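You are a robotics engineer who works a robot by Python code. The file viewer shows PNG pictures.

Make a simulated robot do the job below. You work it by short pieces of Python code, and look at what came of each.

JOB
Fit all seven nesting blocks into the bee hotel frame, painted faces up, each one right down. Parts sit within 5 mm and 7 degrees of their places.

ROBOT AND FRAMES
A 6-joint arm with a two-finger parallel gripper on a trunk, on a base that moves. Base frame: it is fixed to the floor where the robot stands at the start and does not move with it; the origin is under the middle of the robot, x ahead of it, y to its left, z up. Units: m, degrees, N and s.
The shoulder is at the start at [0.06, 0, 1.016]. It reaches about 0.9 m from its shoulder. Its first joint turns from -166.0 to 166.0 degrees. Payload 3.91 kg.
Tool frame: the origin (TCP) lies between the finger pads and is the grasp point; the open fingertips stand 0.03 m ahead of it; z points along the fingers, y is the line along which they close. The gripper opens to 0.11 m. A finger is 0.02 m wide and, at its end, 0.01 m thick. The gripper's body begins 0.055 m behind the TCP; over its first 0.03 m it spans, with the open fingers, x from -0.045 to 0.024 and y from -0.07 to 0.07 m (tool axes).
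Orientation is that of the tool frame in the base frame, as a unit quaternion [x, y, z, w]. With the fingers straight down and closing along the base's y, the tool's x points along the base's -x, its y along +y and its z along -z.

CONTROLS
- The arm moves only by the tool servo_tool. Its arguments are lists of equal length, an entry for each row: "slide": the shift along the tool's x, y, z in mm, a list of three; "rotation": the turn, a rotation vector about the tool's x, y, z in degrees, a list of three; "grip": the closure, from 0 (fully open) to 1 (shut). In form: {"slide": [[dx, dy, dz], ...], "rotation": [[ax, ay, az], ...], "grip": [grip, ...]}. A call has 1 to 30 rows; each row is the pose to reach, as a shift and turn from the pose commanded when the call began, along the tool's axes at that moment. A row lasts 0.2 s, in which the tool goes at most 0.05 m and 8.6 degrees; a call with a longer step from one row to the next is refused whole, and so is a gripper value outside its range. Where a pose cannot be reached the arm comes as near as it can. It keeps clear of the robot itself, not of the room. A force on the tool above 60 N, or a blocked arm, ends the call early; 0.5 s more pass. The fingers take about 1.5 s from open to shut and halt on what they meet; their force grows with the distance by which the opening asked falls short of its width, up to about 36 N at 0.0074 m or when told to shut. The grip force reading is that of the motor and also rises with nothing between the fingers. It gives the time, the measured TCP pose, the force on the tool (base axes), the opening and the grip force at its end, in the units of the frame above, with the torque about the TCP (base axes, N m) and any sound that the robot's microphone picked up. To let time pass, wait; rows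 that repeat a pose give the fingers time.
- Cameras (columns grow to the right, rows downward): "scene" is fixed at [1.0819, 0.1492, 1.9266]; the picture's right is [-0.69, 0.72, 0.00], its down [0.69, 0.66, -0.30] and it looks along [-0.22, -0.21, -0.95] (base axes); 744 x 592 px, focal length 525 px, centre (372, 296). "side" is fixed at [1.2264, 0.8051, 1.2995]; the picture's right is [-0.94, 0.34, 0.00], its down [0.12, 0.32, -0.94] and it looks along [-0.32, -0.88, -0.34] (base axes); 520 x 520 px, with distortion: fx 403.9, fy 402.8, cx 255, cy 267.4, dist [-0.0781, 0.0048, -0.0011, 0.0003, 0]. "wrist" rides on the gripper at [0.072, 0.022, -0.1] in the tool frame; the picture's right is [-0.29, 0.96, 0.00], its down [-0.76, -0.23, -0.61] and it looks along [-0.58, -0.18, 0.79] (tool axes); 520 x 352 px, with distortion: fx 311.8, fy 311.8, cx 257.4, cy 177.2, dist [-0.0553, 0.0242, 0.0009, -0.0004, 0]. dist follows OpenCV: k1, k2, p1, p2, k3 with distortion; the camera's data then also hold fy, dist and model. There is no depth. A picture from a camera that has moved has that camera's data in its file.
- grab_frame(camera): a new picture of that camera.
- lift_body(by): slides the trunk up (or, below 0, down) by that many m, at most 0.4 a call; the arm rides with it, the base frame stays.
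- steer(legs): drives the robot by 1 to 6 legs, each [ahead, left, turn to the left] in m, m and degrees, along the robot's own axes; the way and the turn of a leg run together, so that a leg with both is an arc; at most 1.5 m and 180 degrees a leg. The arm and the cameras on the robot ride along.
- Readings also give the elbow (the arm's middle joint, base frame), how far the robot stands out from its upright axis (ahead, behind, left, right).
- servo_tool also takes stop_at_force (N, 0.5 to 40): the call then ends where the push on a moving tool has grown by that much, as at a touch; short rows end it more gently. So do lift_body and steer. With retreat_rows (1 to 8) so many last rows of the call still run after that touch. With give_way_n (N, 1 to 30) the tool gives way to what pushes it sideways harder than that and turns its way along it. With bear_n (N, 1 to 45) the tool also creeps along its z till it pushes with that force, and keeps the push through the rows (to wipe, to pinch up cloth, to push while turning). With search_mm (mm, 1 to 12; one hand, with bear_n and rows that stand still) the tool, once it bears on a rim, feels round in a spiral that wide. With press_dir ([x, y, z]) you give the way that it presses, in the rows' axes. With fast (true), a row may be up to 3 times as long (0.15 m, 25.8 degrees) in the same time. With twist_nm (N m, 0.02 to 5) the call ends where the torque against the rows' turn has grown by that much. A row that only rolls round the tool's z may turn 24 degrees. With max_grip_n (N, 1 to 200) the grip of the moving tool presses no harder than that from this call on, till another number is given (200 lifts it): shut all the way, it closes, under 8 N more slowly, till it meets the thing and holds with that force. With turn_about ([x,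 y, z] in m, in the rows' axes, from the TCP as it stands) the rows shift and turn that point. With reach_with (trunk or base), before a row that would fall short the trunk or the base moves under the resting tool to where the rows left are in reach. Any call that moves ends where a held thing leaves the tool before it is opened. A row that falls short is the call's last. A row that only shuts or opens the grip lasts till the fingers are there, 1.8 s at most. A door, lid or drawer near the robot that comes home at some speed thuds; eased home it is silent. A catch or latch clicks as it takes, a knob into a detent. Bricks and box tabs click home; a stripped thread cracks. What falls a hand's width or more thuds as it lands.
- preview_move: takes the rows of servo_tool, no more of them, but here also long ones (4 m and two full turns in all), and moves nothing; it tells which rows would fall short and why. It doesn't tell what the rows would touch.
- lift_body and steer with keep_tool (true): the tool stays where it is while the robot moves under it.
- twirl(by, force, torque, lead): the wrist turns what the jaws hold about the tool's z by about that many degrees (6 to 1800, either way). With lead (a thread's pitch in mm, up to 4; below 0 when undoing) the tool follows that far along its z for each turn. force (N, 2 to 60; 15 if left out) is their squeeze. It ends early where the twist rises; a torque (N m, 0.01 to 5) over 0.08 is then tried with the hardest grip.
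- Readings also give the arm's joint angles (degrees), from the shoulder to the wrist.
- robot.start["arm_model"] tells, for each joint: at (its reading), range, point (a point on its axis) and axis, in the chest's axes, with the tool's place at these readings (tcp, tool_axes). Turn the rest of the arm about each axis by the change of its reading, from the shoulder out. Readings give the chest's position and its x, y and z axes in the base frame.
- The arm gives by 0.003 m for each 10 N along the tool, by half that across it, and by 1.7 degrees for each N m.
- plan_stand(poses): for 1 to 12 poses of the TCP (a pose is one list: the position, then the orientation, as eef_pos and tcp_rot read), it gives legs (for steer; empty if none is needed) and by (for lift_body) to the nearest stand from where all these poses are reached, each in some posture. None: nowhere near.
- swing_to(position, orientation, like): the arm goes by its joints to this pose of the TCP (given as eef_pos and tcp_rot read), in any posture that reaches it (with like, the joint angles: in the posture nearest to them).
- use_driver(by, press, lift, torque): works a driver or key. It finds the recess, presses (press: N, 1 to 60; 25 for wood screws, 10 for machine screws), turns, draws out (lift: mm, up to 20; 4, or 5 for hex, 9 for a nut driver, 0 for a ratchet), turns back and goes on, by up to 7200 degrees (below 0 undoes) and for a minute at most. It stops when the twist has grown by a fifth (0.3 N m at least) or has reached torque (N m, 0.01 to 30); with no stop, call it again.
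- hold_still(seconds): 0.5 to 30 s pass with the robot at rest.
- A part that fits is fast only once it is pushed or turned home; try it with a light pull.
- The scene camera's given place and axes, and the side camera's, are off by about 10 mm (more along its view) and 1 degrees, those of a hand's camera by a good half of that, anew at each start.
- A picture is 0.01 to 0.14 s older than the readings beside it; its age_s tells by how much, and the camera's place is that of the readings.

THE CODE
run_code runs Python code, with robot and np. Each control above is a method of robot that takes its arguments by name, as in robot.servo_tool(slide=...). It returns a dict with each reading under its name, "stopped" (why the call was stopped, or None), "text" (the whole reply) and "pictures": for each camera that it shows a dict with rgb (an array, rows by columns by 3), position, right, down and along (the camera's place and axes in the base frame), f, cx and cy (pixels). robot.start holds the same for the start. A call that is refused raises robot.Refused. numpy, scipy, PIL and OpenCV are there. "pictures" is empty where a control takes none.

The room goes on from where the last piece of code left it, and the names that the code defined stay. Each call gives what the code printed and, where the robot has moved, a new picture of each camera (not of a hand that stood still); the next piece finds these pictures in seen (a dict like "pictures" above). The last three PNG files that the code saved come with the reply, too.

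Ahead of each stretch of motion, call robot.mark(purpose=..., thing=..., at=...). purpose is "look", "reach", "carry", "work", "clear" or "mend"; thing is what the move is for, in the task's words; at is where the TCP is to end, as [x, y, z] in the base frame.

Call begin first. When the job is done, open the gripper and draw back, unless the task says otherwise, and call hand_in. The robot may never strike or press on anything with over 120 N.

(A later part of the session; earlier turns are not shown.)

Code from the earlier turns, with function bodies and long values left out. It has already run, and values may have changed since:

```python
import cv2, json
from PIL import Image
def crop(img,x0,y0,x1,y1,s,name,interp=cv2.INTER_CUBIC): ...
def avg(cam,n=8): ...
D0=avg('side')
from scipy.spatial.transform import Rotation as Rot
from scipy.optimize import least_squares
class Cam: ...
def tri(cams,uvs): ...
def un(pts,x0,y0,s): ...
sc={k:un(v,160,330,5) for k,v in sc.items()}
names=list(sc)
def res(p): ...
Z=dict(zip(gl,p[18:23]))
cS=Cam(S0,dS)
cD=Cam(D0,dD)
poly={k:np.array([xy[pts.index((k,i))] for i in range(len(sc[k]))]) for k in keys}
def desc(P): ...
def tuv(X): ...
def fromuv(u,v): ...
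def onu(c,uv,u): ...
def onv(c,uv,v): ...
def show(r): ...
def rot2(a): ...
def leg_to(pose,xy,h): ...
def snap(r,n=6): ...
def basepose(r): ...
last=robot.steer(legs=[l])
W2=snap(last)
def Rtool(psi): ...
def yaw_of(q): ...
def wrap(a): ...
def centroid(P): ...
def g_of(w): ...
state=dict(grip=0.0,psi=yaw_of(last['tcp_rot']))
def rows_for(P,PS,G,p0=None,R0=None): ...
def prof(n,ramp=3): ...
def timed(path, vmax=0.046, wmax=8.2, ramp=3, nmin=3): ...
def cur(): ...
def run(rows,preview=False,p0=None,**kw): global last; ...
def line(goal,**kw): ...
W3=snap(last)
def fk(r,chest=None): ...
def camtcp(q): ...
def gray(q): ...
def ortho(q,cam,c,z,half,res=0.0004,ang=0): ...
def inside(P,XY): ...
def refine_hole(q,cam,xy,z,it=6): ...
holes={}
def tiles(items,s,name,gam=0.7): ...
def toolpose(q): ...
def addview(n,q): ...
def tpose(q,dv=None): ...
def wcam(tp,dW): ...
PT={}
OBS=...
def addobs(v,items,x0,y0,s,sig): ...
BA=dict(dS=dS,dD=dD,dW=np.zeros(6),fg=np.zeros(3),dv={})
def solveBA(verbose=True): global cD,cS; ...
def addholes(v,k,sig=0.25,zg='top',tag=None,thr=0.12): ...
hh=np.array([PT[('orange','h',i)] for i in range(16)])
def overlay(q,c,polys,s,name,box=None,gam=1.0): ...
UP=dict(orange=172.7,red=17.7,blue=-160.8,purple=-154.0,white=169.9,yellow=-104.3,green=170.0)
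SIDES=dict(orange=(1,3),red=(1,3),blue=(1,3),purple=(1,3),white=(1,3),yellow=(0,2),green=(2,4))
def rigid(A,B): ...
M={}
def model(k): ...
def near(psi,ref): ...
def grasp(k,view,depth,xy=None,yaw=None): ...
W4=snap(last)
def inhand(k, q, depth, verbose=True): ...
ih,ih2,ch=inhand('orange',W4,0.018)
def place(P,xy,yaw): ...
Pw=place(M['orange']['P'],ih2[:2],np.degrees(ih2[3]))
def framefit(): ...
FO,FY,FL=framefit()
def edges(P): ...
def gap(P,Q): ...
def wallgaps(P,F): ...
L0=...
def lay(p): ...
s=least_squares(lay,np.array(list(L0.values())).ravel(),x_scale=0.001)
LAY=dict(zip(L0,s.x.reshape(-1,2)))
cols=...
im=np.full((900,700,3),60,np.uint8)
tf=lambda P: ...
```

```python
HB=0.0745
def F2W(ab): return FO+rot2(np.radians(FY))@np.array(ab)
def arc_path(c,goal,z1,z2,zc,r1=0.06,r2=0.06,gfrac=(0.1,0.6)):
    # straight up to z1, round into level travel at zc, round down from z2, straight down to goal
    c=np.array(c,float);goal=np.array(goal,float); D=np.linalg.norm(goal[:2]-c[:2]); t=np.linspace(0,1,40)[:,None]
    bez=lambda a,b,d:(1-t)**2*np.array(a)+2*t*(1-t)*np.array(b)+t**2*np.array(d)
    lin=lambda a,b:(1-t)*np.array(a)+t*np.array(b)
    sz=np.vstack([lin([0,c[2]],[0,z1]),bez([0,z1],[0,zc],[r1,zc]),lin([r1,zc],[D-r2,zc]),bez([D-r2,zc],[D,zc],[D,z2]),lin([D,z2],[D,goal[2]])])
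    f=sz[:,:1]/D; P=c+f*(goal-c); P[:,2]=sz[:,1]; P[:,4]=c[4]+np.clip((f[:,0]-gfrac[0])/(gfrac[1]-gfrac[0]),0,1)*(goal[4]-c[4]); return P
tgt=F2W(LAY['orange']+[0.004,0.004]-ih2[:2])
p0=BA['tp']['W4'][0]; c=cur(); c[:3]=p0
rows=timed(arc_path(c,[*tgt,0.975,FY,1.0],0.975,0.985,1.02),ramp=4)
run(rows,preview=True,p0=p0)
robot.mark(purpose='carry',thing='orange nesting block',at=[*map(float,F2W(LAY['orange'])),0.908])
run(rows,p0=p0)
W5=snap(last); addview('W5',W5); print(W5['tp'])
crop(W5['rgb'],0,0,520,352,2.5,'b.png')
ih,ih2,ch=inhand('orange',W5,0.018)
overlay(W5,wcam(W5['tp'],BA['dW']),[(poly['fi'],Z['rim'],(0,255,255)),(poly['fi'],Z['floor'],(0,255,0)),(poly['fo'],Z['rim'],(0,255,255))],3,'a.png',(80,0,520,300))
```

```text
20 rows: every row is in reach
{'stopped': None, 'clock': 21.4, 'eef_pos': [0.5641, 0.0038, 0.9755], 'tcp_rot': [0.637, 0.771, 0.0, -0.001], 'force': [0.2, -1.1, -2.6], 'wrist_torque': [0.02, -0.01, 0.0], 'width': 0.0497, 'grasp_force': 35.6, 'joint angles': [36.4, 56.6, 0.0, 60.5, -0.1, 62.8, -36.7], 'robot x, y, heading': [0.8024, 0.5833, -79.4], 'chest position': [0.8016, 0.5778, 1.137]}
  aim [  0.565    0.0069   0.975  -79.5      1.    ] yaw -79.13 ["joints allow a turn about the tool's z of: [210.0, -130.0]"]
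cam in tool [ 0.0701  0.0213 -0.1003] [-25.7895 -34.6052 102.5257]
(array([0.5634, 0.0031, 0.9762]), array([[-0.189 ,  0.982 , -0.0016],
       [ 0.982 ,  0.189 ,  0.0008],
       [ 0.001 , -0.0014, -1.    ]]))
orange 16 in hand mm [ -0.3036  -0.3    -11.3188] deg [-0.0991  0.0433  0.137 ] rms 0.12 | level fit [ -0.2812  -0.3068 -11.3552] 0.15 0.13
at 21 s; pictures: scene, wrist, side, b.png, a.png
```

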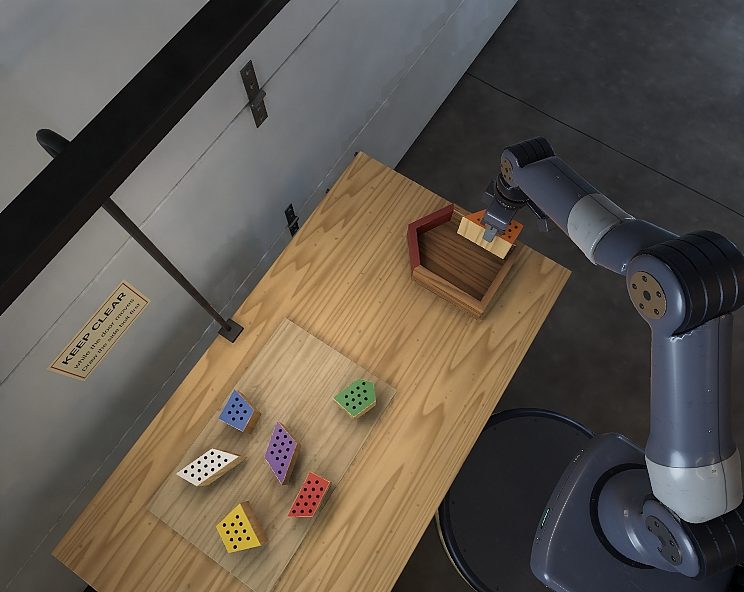

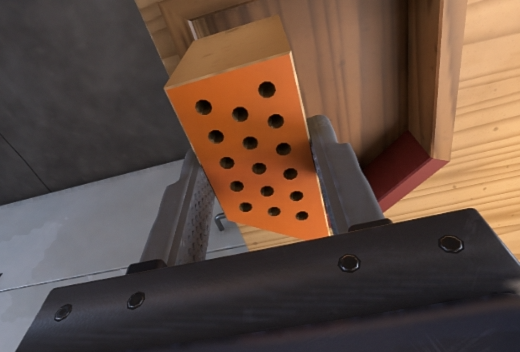

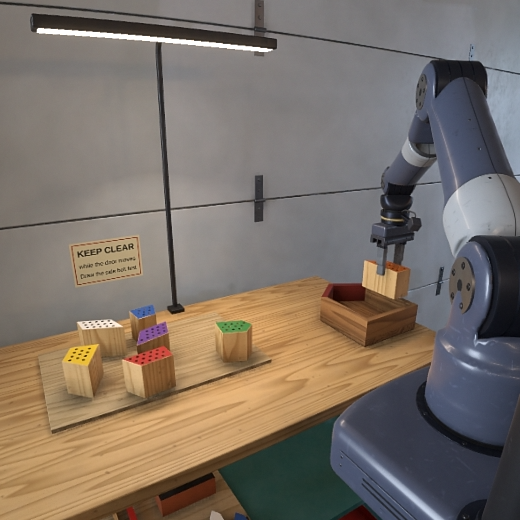

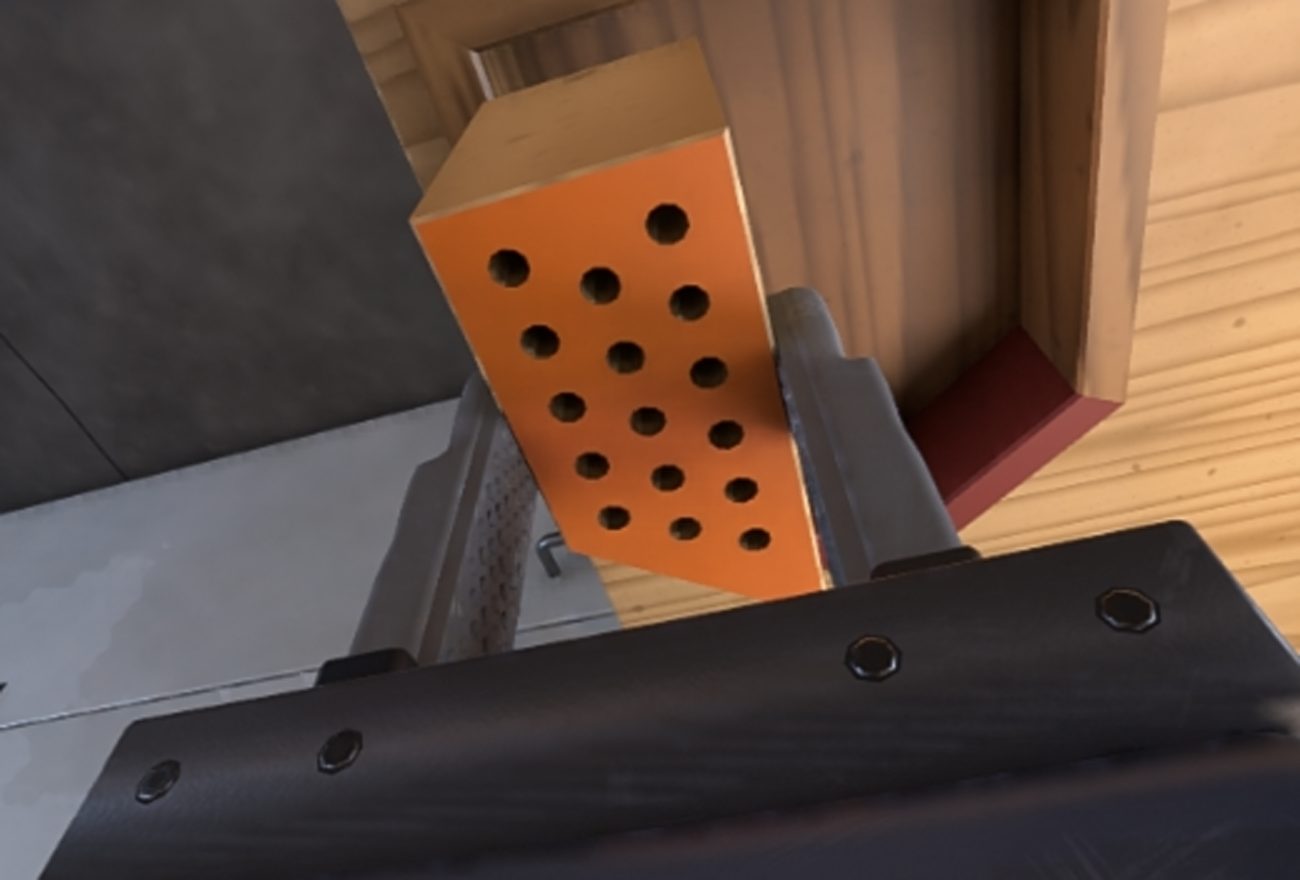

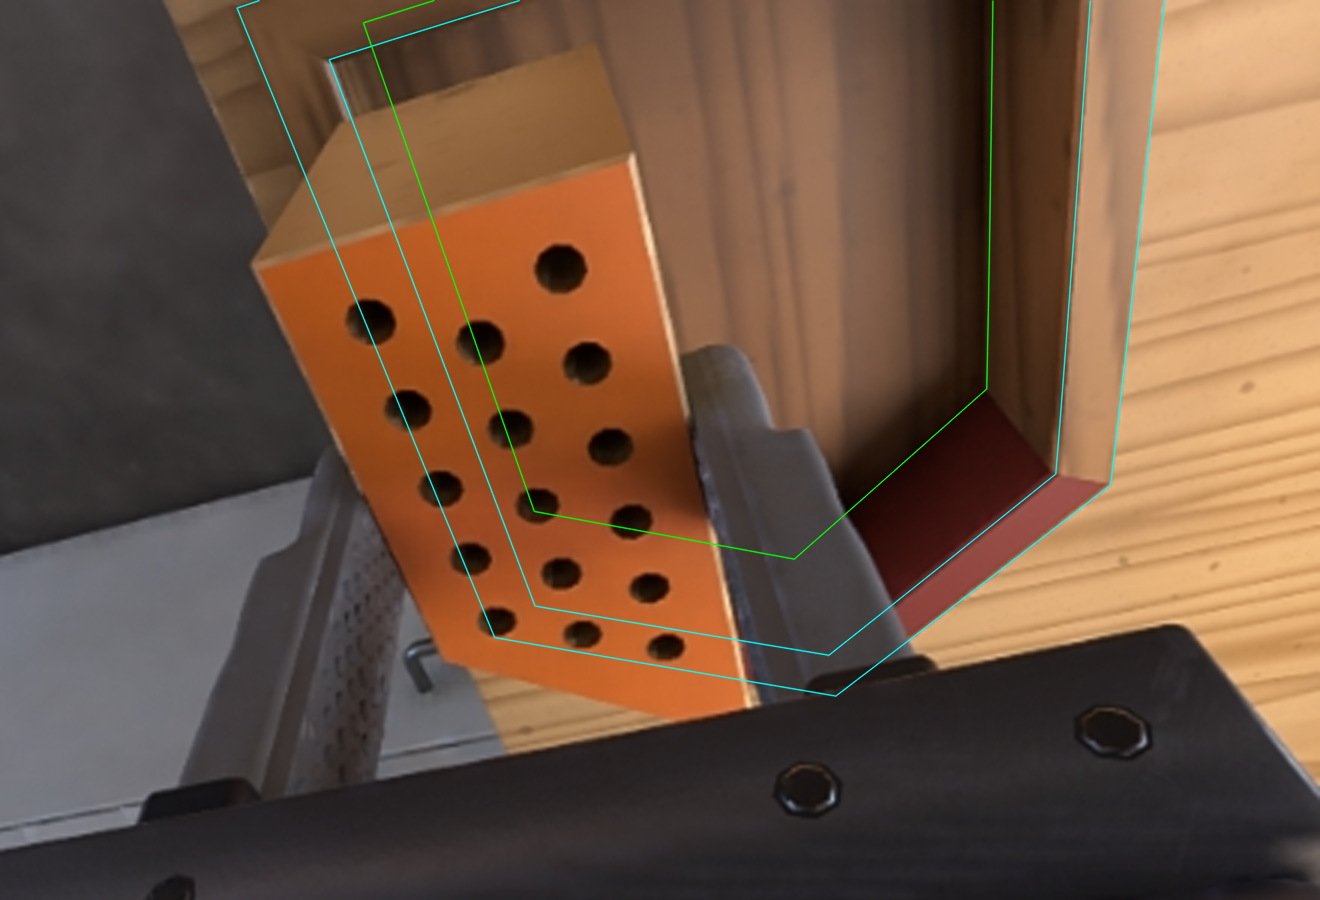

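```python
c5=wcam(W5['tp'],BA['dW'])
crop(np.clip(255*(W5['f32']/255)**0.7,0,255).astype(np.uint8),145,0,285,70,9,'a.png')
crop(np.clip(255*(W5['f32']/255)**0.7,0,255).astype(np.uint8),350,0,480,220,6,'b.png')
```

```text
at 21 s; pictures: a.png, b.png
```

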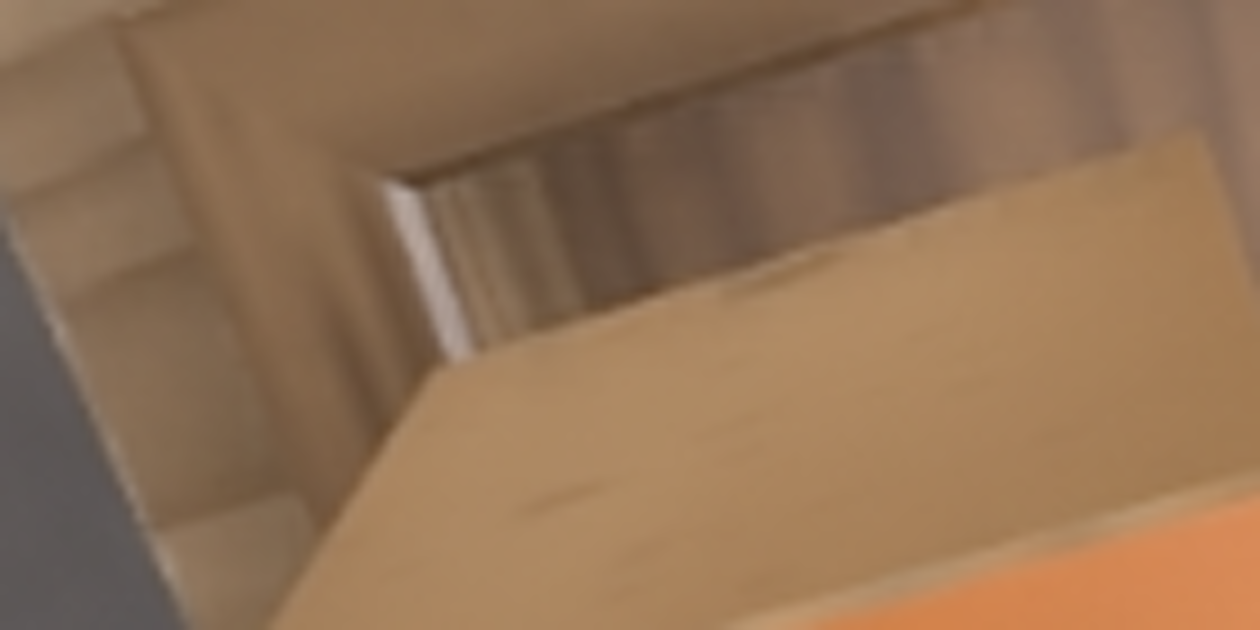

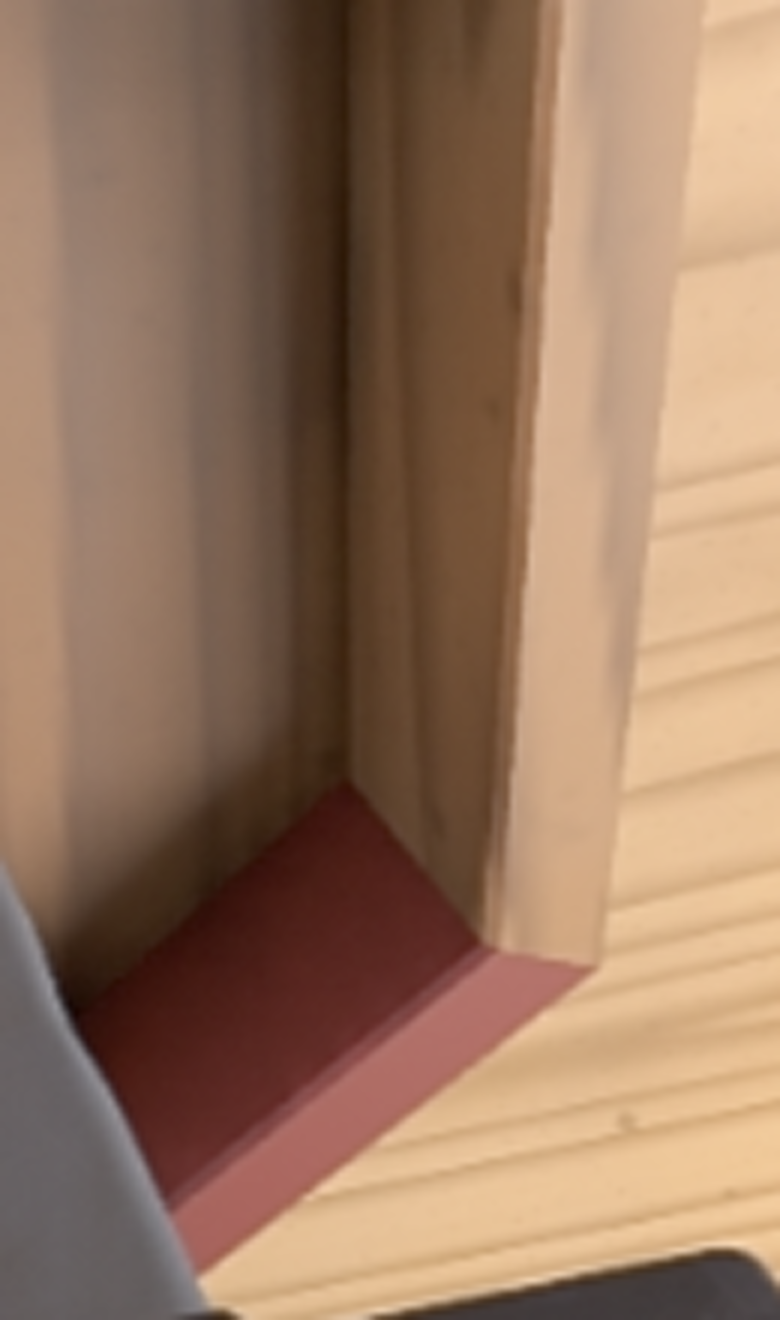

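```python
def W2F(X): return (np.atleast_2d(X)[:,:2]-FO)@rot2(np.radians(FY))
A=lambda l:un(l,145,0,9); B=lambda l:un(l,350,0,6)
print('chamfer top',W2F(c5.onz(A([(378,174),(445,360),(950,0)]),Z['rim']))*1e3,W2F(c5.onz(B([(499,951),(561,10),(170,1215)]),Z['rim']))*1e3)
print('chamfer low',W2F(c5.onz(A([(415,192),(479,352),(985,10)]),Z['rim']-.002))*1e3,W2F(c5.onz(B([(480,940),(540,10),(165,1205)]),Z['rim']-.002))*1e3)
print('floor',W2F(c5.onz(A([(540,160),(588,312)]),Z['floor']))*1e3,W2F(c5.onz(B([(348,778),(350,10),(75,1020)]),Z['floor']))*1e3)
print('outer',W2F(c5.onz(A([(108,20),(312,545)]),Z['rim']))*1e3,W2F(c5.onz(B([(601,967),(705,10),(200,1277)]),Z['rim']))*1e3)
c2=BA['cam']['W2']
print('W2 floor',W2F(c2.onz(un([(493,966),(880,1028),(1100,808)],165,65,8),Z['floor']))*1e3)
print('block bottom in hand',ch.onz(A([(432,370),(1200,122)]),ih2[2]-HB)*1e3)
im,XY=ortho(W5,ch,np.array([0.008,0]),ih2[2],0.064,0.0001,-np.pi/2)
im=np.clip(im,0,255).astype(np.uint8)
for b in (-25,25): cv2.line(im,(int(640-b*10),0),(int(640-b*10),1280),(0,255,255),1)
Image.fromarray(im).save('a.png')
```

```text
chamfer top [[-0.7269 -1.5009]
 [11.938  -1.668 ]
 [-0.3479 39.3138]] [[149.0336 152.3969]
 [ 30.573  152.2074]
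 [186.0833 106.1441]]
chamfer low [[ 1.2792  0.0443]
 [12.4379  0.4009]
 [ 1.0851 41.3177]] [[148.0495 150.6601]
 [ 30.5437 151.0789]
 [185.7778 106.0123]]
floor [[ 7.3872  0.3082]
 [19.9205 -0.0324]] [[148.0281 150.5236]
 [ 36.4838 150.1795]
 [184.1674 104.9906]]
outer [[-14.5697 -15.1907]
 [ 21.383  -16.0441]] [[155.668  166.5849]
 [ 34.3113 166.5082]
 [200.6444 110.2483]]
W2 floor [[156.3902   1.4697]
 [200.4072  85.0983]
 [151.1038 148.7159]]
block bottom in hand [[-47.6482 -26.1575 -85.8552]
 [-48.1929  24.8927 -85.8552]]
at 21 s; pictures: a.png
```

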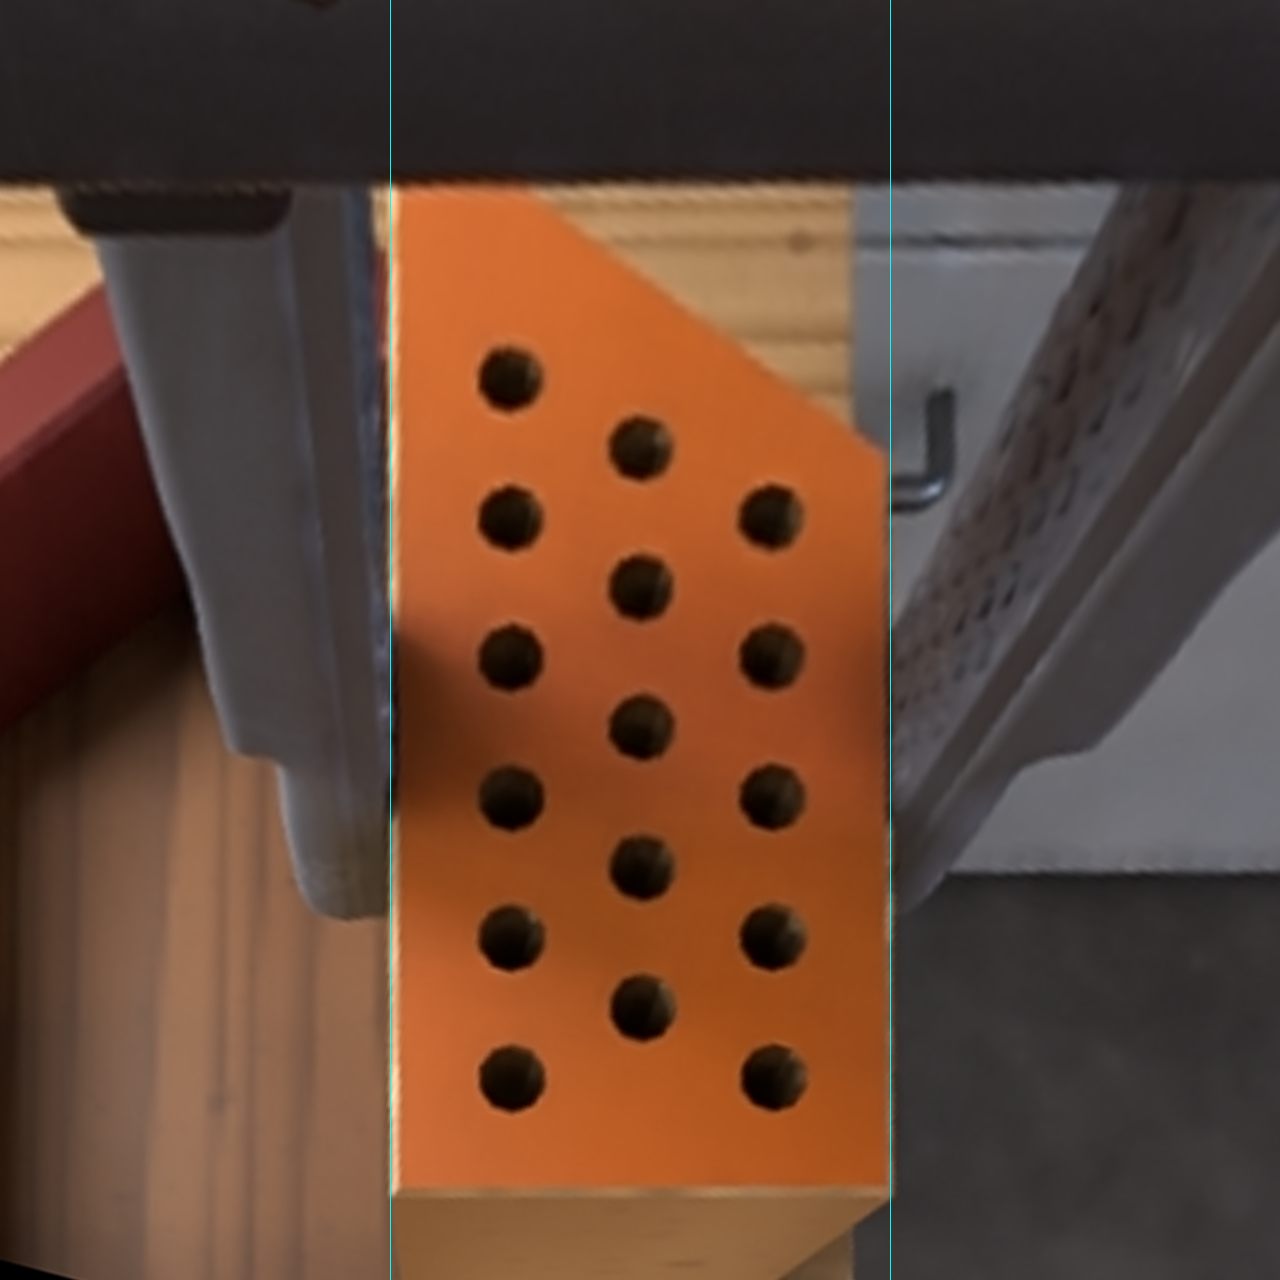

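```python
def frows(lst,yaw,grip=1.0):
    return np.array([[*F2W(np.array(r[:2])/1000),r[2]/1000,yaw,r[3] if len(r)>3 else grip] for r in lst])
def here(q):
    t,R=q['tp']; print('tcp in frame',(W2F(t)[0]*1e3).round(1),round(t[2]*1e3,1),'yaw',round(yaw_of(Rot.from_matrix(R).as_quat())-FY,2),'tilt',(np.degrees(R[:2,2])@rot2(np.radians(FY))).round(2),'F',(np.array(q['r']['force'][:2])@rot2(np.radians(FY))).round(1),q['r']['force'][2]); return np.r_[W2F(t)[0],t[2]]*1e3
h=here(W5)
zs=np.linspace(h[2],911,14)[1:]
run(frows([[h[0]-2*min(1,(i+1)/4),h[1]+0.5,z] for i,z in enumerate(zs)],FY-0.1),p0=W5['tp'][0],stop_at_force=5)
W6=snap(last); addview('W6',W6); here(W6)
FI=np.array([[200.5,85.0],[156.0,0.4],[1.1,0.3],[1.1,150.5],[148.0,150.5]])/1000
def fw(P): return place(P,FO,FY)
overlay(W6,wcam(W6['tp'],BA['dW']),[(fw(FI),Z['rim']-.002,(0,255,255)),(fw(FI),Z['floor'],(0,255,0))],3,'a.png',(80,0,520,300))
```

```text
tcp in frame [56.4 28.8] 976.2 yaw 0.4 tilt [-0.06 -0.08] F [ 1.1 -0. ] -2.6
{'stopped': None, 'clock': 24.4, 'eef_pos': [0.5652, 0.0073, 0.9093], 'tcp_rot': [0.64, 0.768, 0.0, -0.002], 'force': [0.0, -0.3, -2.1], 'wrist_torque': [0.01, -0.02, -0.02], 'width': 0.0497, 'grasp_force': 35.8, 'joint angles': [36.4, 62.5, 0.0, 62.2, -0.2, 55.4, -36.1], 'robot x, y, heading': [0.8024, 0.5833, -79.4], 'chest position': [0.8016, 0.5778, 1.137]}
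  aim [  0.5635   0.0051   0.911  -79.6      1.    ] yaw -79.61 ["joints allow a turn about the tool's z of: [200.0, -130.0]"]
cam in tool [ 0.0702  0.0245 -0.0999] [-25.8039 -34.6417 102.6014]
tcp in frame [52.7 32. ] 909.7 yaw -0.13 tilt [-0.18 -0.11] F [ 0.3 -0.1] -2.1
at 24 s; pictures: scene, wrist, side, a.png
```

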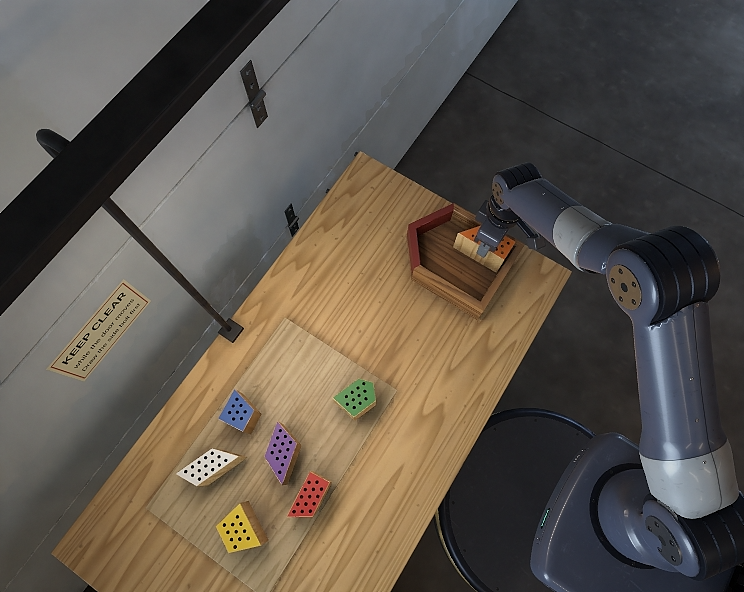

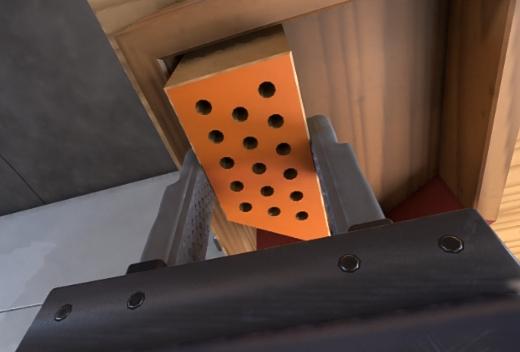

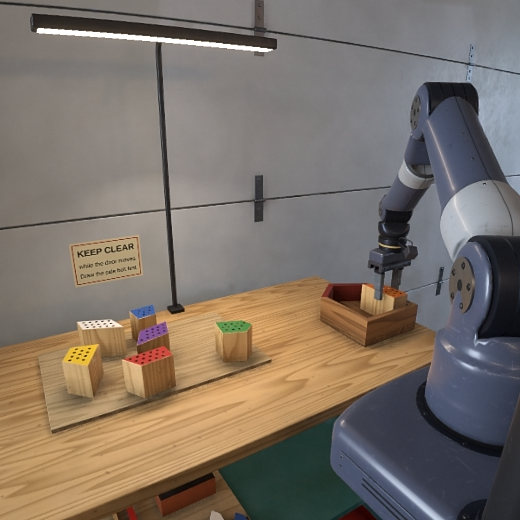

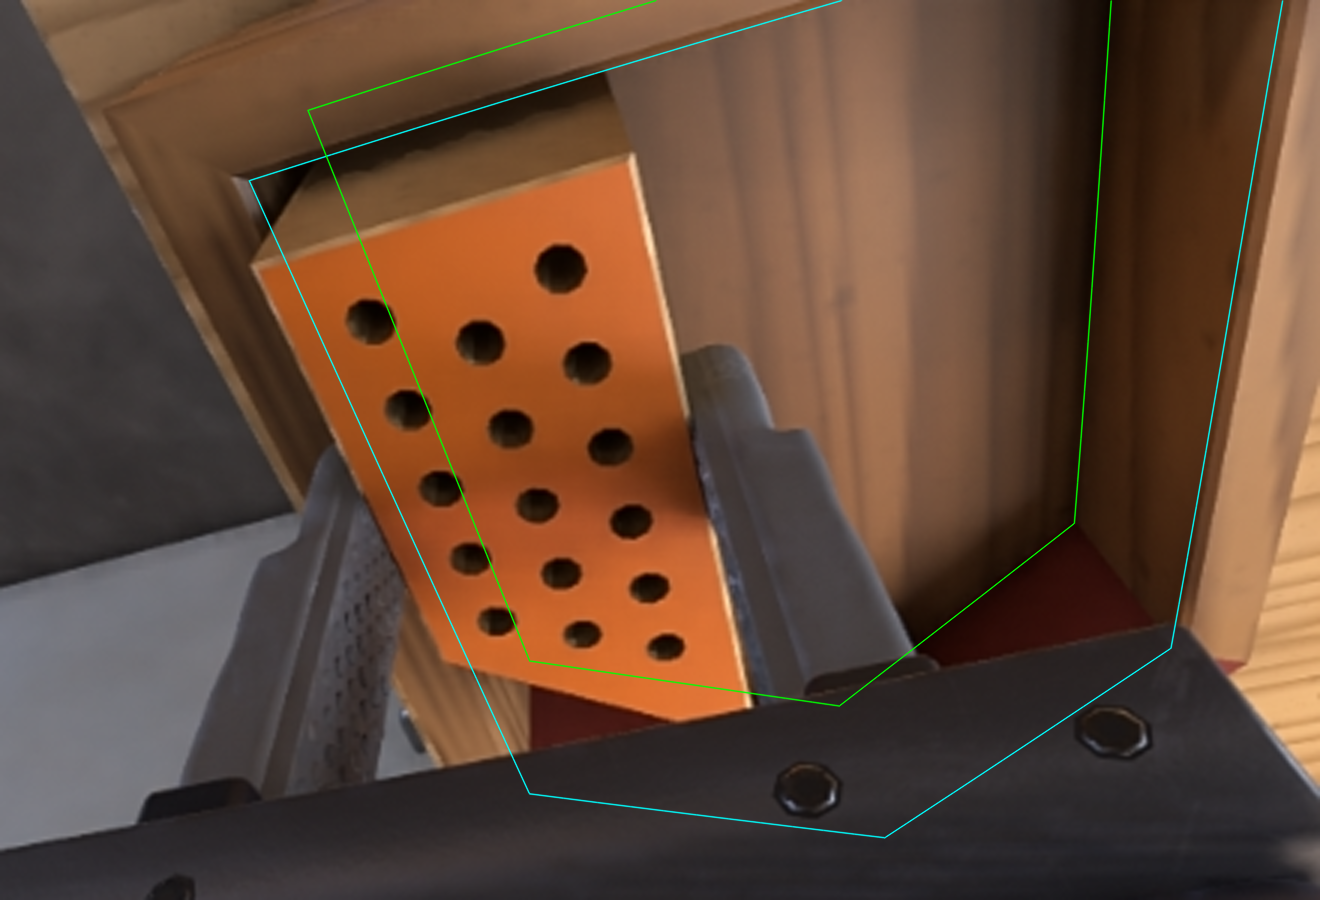

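```python
c6=wcam(W6['tp'],BA['dW']); A=lambda l:un(l,80,0,3)
print('chamfer top',W2F(c6.onz(A([(228,176),(1306,0),(1192,650)]),Z['rim']))*1e3)
print('low',W2F(c6.onz(A([(250,181),(606,72)]),Z['rim']-.002))*1e3)
print('floor',W2F(c6.onz(A([(1081,527),(920,652)]),Z['floor']))*1e3)
print('outer',W2F(c6.onz(A([(100,110),(1247,664)]),Z['rim']))*1e3)
for q in (W5,W6): print(W2F(q['eef'])*1e3,W2F(camtcp(q)[0])*1e3,W2F(fk(q['r'])[0])*1e3,q['eef'][2],camtcp(q)[0][2],fk(q['r'])[0][2])
```

```text
chamfer top [[ -0.7654  -1.7288]
 [ 17.7405 152.3824]
 [147.7161 153.9399]]
low [[ 1.2654  0.4235]
 [ 1.4124 56.5982]]
floor [[149.9212 152.4186]
 [184.4143 109.6491]]
outer [[-14.7969 -15.4379]
 [155.9809 166.7505]]
[[55.7934 29.6396]] [[57.7781 29.1142]] [[55.5993 27.654 ]] 0.9755 0.9758201512007226 0.9772966580898121
[[52.5525 31.359 ]] [[54.4184 33.8421]] [[51.0243 30.6879]] 0.9093 0.9092702887339523 0.9103947297620318
at 24 s; pictures: none, as the robot has not moved
```

```python
run(frows([[51.3,29.6,909.4],[50,27.5,909.1],[49.2,26.1,908.8],[48.9,25.5,908.2],[48.9,25.4,907.2],[48.9,25.4,906.2],[48.9,25.4,905.2],[48.9,25.4,904.2],[48.9,25.4,903.2]],FY-0.1),p0=W6['tp'][0],stop_at_force=4)
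W7=snap(last); addview('W7',W7); here(W7)
ih,ih2,ch=inhand('orange',W7,0.018)
overlay(W7,wcam(W7['tp'],BA['dW']),[(fw(FI),Z['rim']-.002,(0,255,255)),(fw(FI),Z['floor'],(0,255,0))],3,'a.png',(80,0,520,300))
```

```text
{'stopped': "stopped in row 6: the force on the tool changed by as much as was asked; the commanded pose now lies on the row's line, as far along as the tool got", 'clock': 26.2, 'eef_pos': [0.5594, 0.0099, 0.907], 'tcp_rot': [0.64, 0.768, 0.003, 0.001], 'force': [2.1, 0.8, -3.2], 'wrist_torque': [-0.04, -0.11, 0.0], 'width': 0.0497, 'grasp_force': 35.7, 'joint angles': [37.2, 62.8, 0.0, 61.7, 0.1, 55.6, -37.1], 'robot x, y, heading': [0.8025, 0.5833, -79.4], 'chest position': [0.8018, 0.5777, 1.1369]}
  aim [  0.5587   0.0098   0.9032 -79.6      1.    ] yaw -79.61 ["joints allow a turn about the tool's z of: [210.0, -130.0]", "stopped in row 6: the force on the tool changed by as much as was asked; the commanded pose now lies on the row's line, as far along as the tool got"]
cam in tool [ 0.0706  0.0218 -0.1004] [-25.7758 -34.8282 102.5951]
tcp in frame [49.3 25.3] 908.1 yaw -0.14 tilt [-0.07  0.24] F [-0.4  2.2] -3.2
orange 16 in hand mm [ -0.2403  -0.3116 -11.4285] deg [-0.0882 -0.06    0.1621] rms 0.13 | level fit [ -0.2736  -0.3024 -11.3778] 0.16 0.13
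at 26 s; pictures: scene, wrist, side, a.png
```

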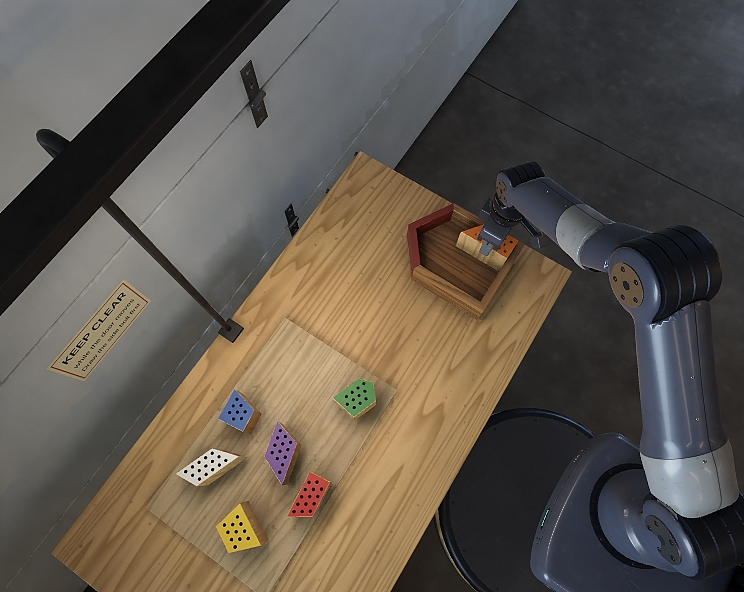

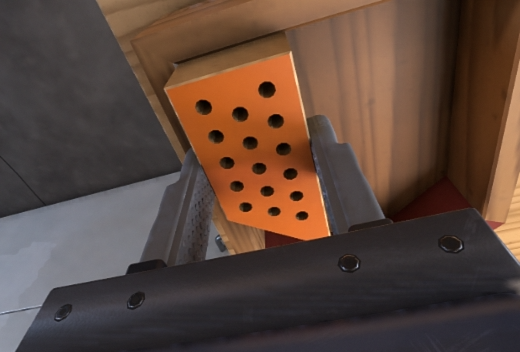

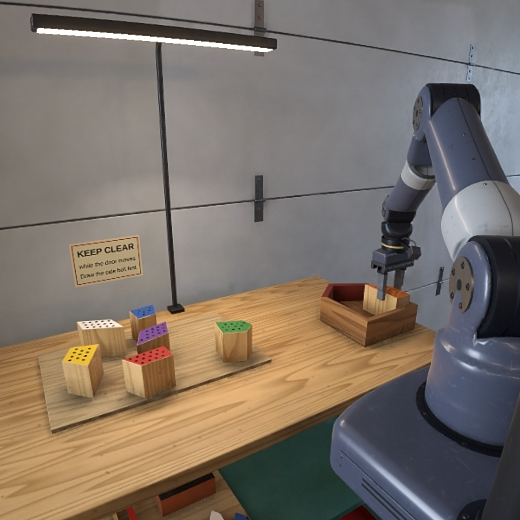

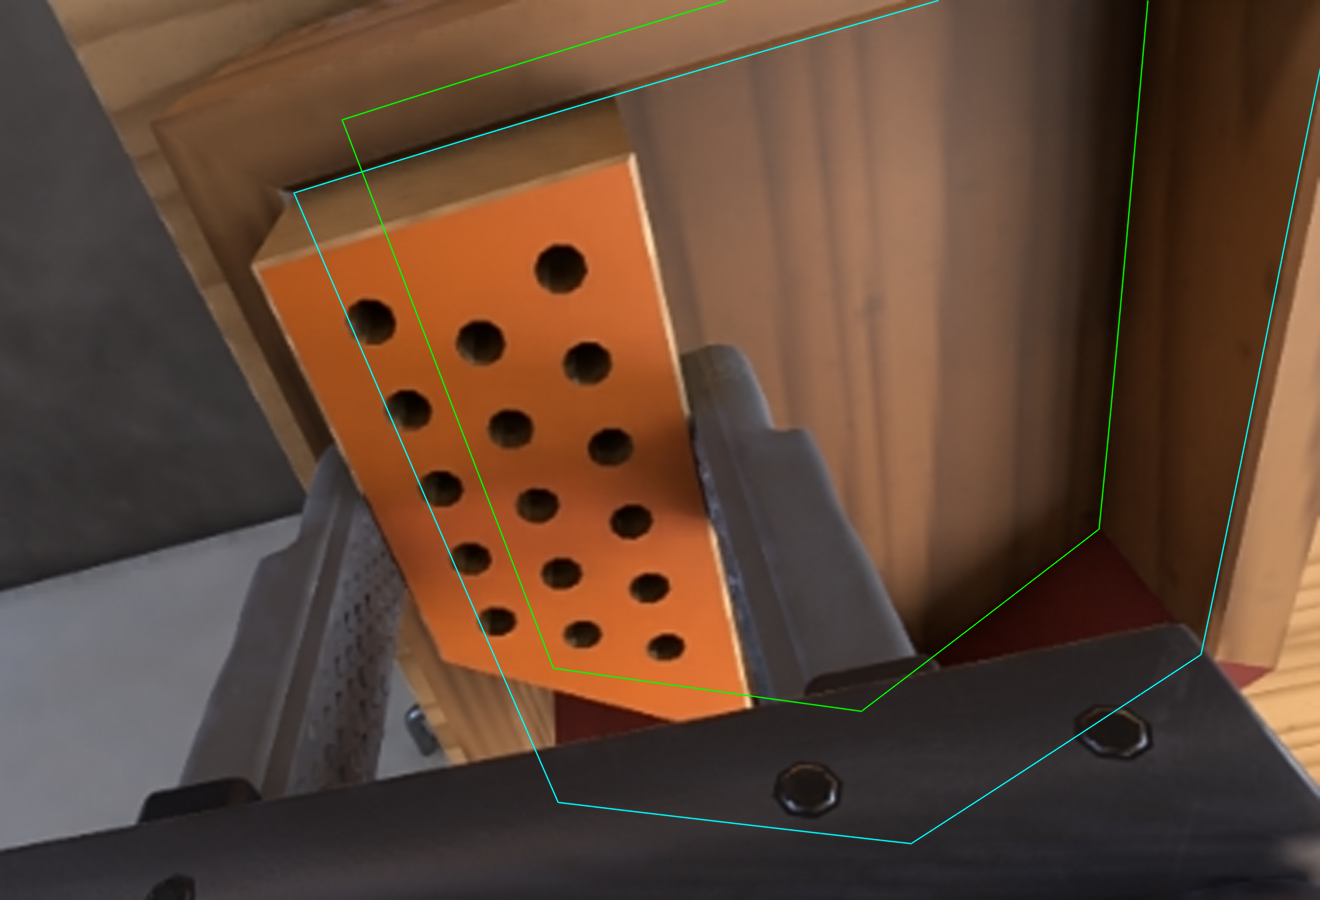

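```python
def tp_now():
    b,Rb=fk(last); R=Rot.concatenate([Rot.from_matrix(Rb),Rot.from_quat(last['tcp_rot'])]).mean()
    return np.r_[(b+2*np.array(last['eef_pos']))/3,near(yaw_of(R.as_quat()),state['psi'])]
def go(rows,preview=False,**kw):
    # rows from the tracked commanded pose
    global last
    rows=np.array(rows,float); c=state['cmd']
    a=rows_for(rows[:,:3],rows[:,3],rows[:,4],c[:3],Rtool(c[3]))
    if preview: t=robot.preview_move(**a)['text']; print(len(rows),'rows:',t); return 'every row' in t
    last=robot.servo_tool(**a,**kw); state['cmd']=rows[-1].copy(); state['grip']=float(rows[-1,4]); state['psi']=float(rows[-1,3])
    m=tp_now(); print('t',last['clock'],'aim',rows[-1,:4],'err mm',((m[:3]-rows[-1,:3])*1e3).round(1),'yaw err %.2f'%(m[3]-rows[-1,3]),'F',last['force'],'w',last['width'],last['grasp_force'],last['joint angles'],last['stopped'],[l for l in last['text'].split('\n') if l.split(':')[0] not in robot.start and not l.startswith(('joints allow','stopped'))])
    if last['stopped']: state['cmd'][:3]=m[:3]
    return last['stopped']
def release(k,ztop=0.945,extra=0.014):
    c=state['cmd'].copy(); c[4]=g_of(M[k]['w']+extra)
    robot.mark(purpose='clear',thing=k+' nesting block',at=[float(c[0]),float(c[1]),ztop])
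    up=np.tile(c,(3,1)); up[:,2]=c[2]+prof(3,2)*(ztop-c[2])
    return go(np.vstack([c,up]))
def fingers_free(k,w,others):
    out=[]
    for s in (1,-1):
        Fp=np.array([[.012,w/2+.016],[.012,w/2],[-.012,w/2],[-.012,w/2+.016]])*s
        out.append(min([gap(place(Fp,M[k]['xy'],M[k]['yaw']),place(M[o]['P'],M[o]['xy'],M[o]['yaw'])) for o in others]+[1]))
    return min(out)
left=[k for k in names if k!='orange']
def reach(k,depth):
    w=M[k]['w']+0.028; fr=fingers_free(k,w,[o for o in left if o!=k]); print('finger room',round(fr,3)); assert fr>0.008
    c=state['cmd']; goal=[*M[k]['xy'],Z['top']+0.03-depth,near(M[k]['yaw'],-80),g_of(w)]
    rows=timed(arc_path(c,goal,c[2]+0.001,0.93,0.98,0.08,0.09),ramp=4)
    assert go(rows,preview=True)
    robot.mark(purpose='reach',thing=k+' nesting block',at=[float(x) for x in goal[:3]])
    return go(rows)
state['cmd']=np.r_[F2W([.049,.0253]),0.9077,FY-0.13,1.0]
release('orange')
W8=snap(last); addview('W8',W8); here(W8)
reach('purple',0.018)
W9=snap(last); addview('W9',W9); print(W9['tp'][0]); S9=avg('scene',3); D9=avg('side',3)
inhand('purple',W9,0.018)
crop(W8['rgb'],80,0,520,300,3,'a.png'); crop(S9['rgb'],390,185,540,335,7,'b.png')
```

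```text
t 27.6 aim [  0.5586   0.0097   0.945  -79.63  ] err mm [-1.1 -0.2  1.2] yaw err 0.01 F [-0.1, 0.3, 0.6] w 0.0635 0.0 [37.3, 59.1, 0.0, 61.7, 0.1, 59.5, -37.2] None []
cam in tool [ 0.0726  0.0223 -0.0988] [-25.6875 -34.7073 102.4479]
tcp in frame [48.8 24.2] 945.8 yaw -0.08 tilt [-0.16  0.27] F [-0.3 -0. ] 0.6
finger room 0.012
19 rows: every row is in reach
t 32.5 aim [   1.1667    0.0026    0.8952 -153.9235] err mm [-2.5 -2.4 -0.4] yaw err -0.20 F [-0.5, 0.2, -0.1] w 0.0753 0.1 [-23.3, 72.2, 0.0, 44.0, 0.1, 63.9, 97.9] None []
cam in tool [ 0.0711  0.023  -0.0994] [-25.7161 -34.5726 102.5796]
[ 1.1641 -0.0002  0.8945]
purple 13 in hand mm [ -4.1443  -0.9905 -12.8067] deg [ 0.5102 -0.6929  0.2523] rms 0.21 | level fit [ -4.477   -0.8596 -12.2252] 0.01 0.25
at 33 s; pictures: scene, wrist, side, a.png, b.png
```

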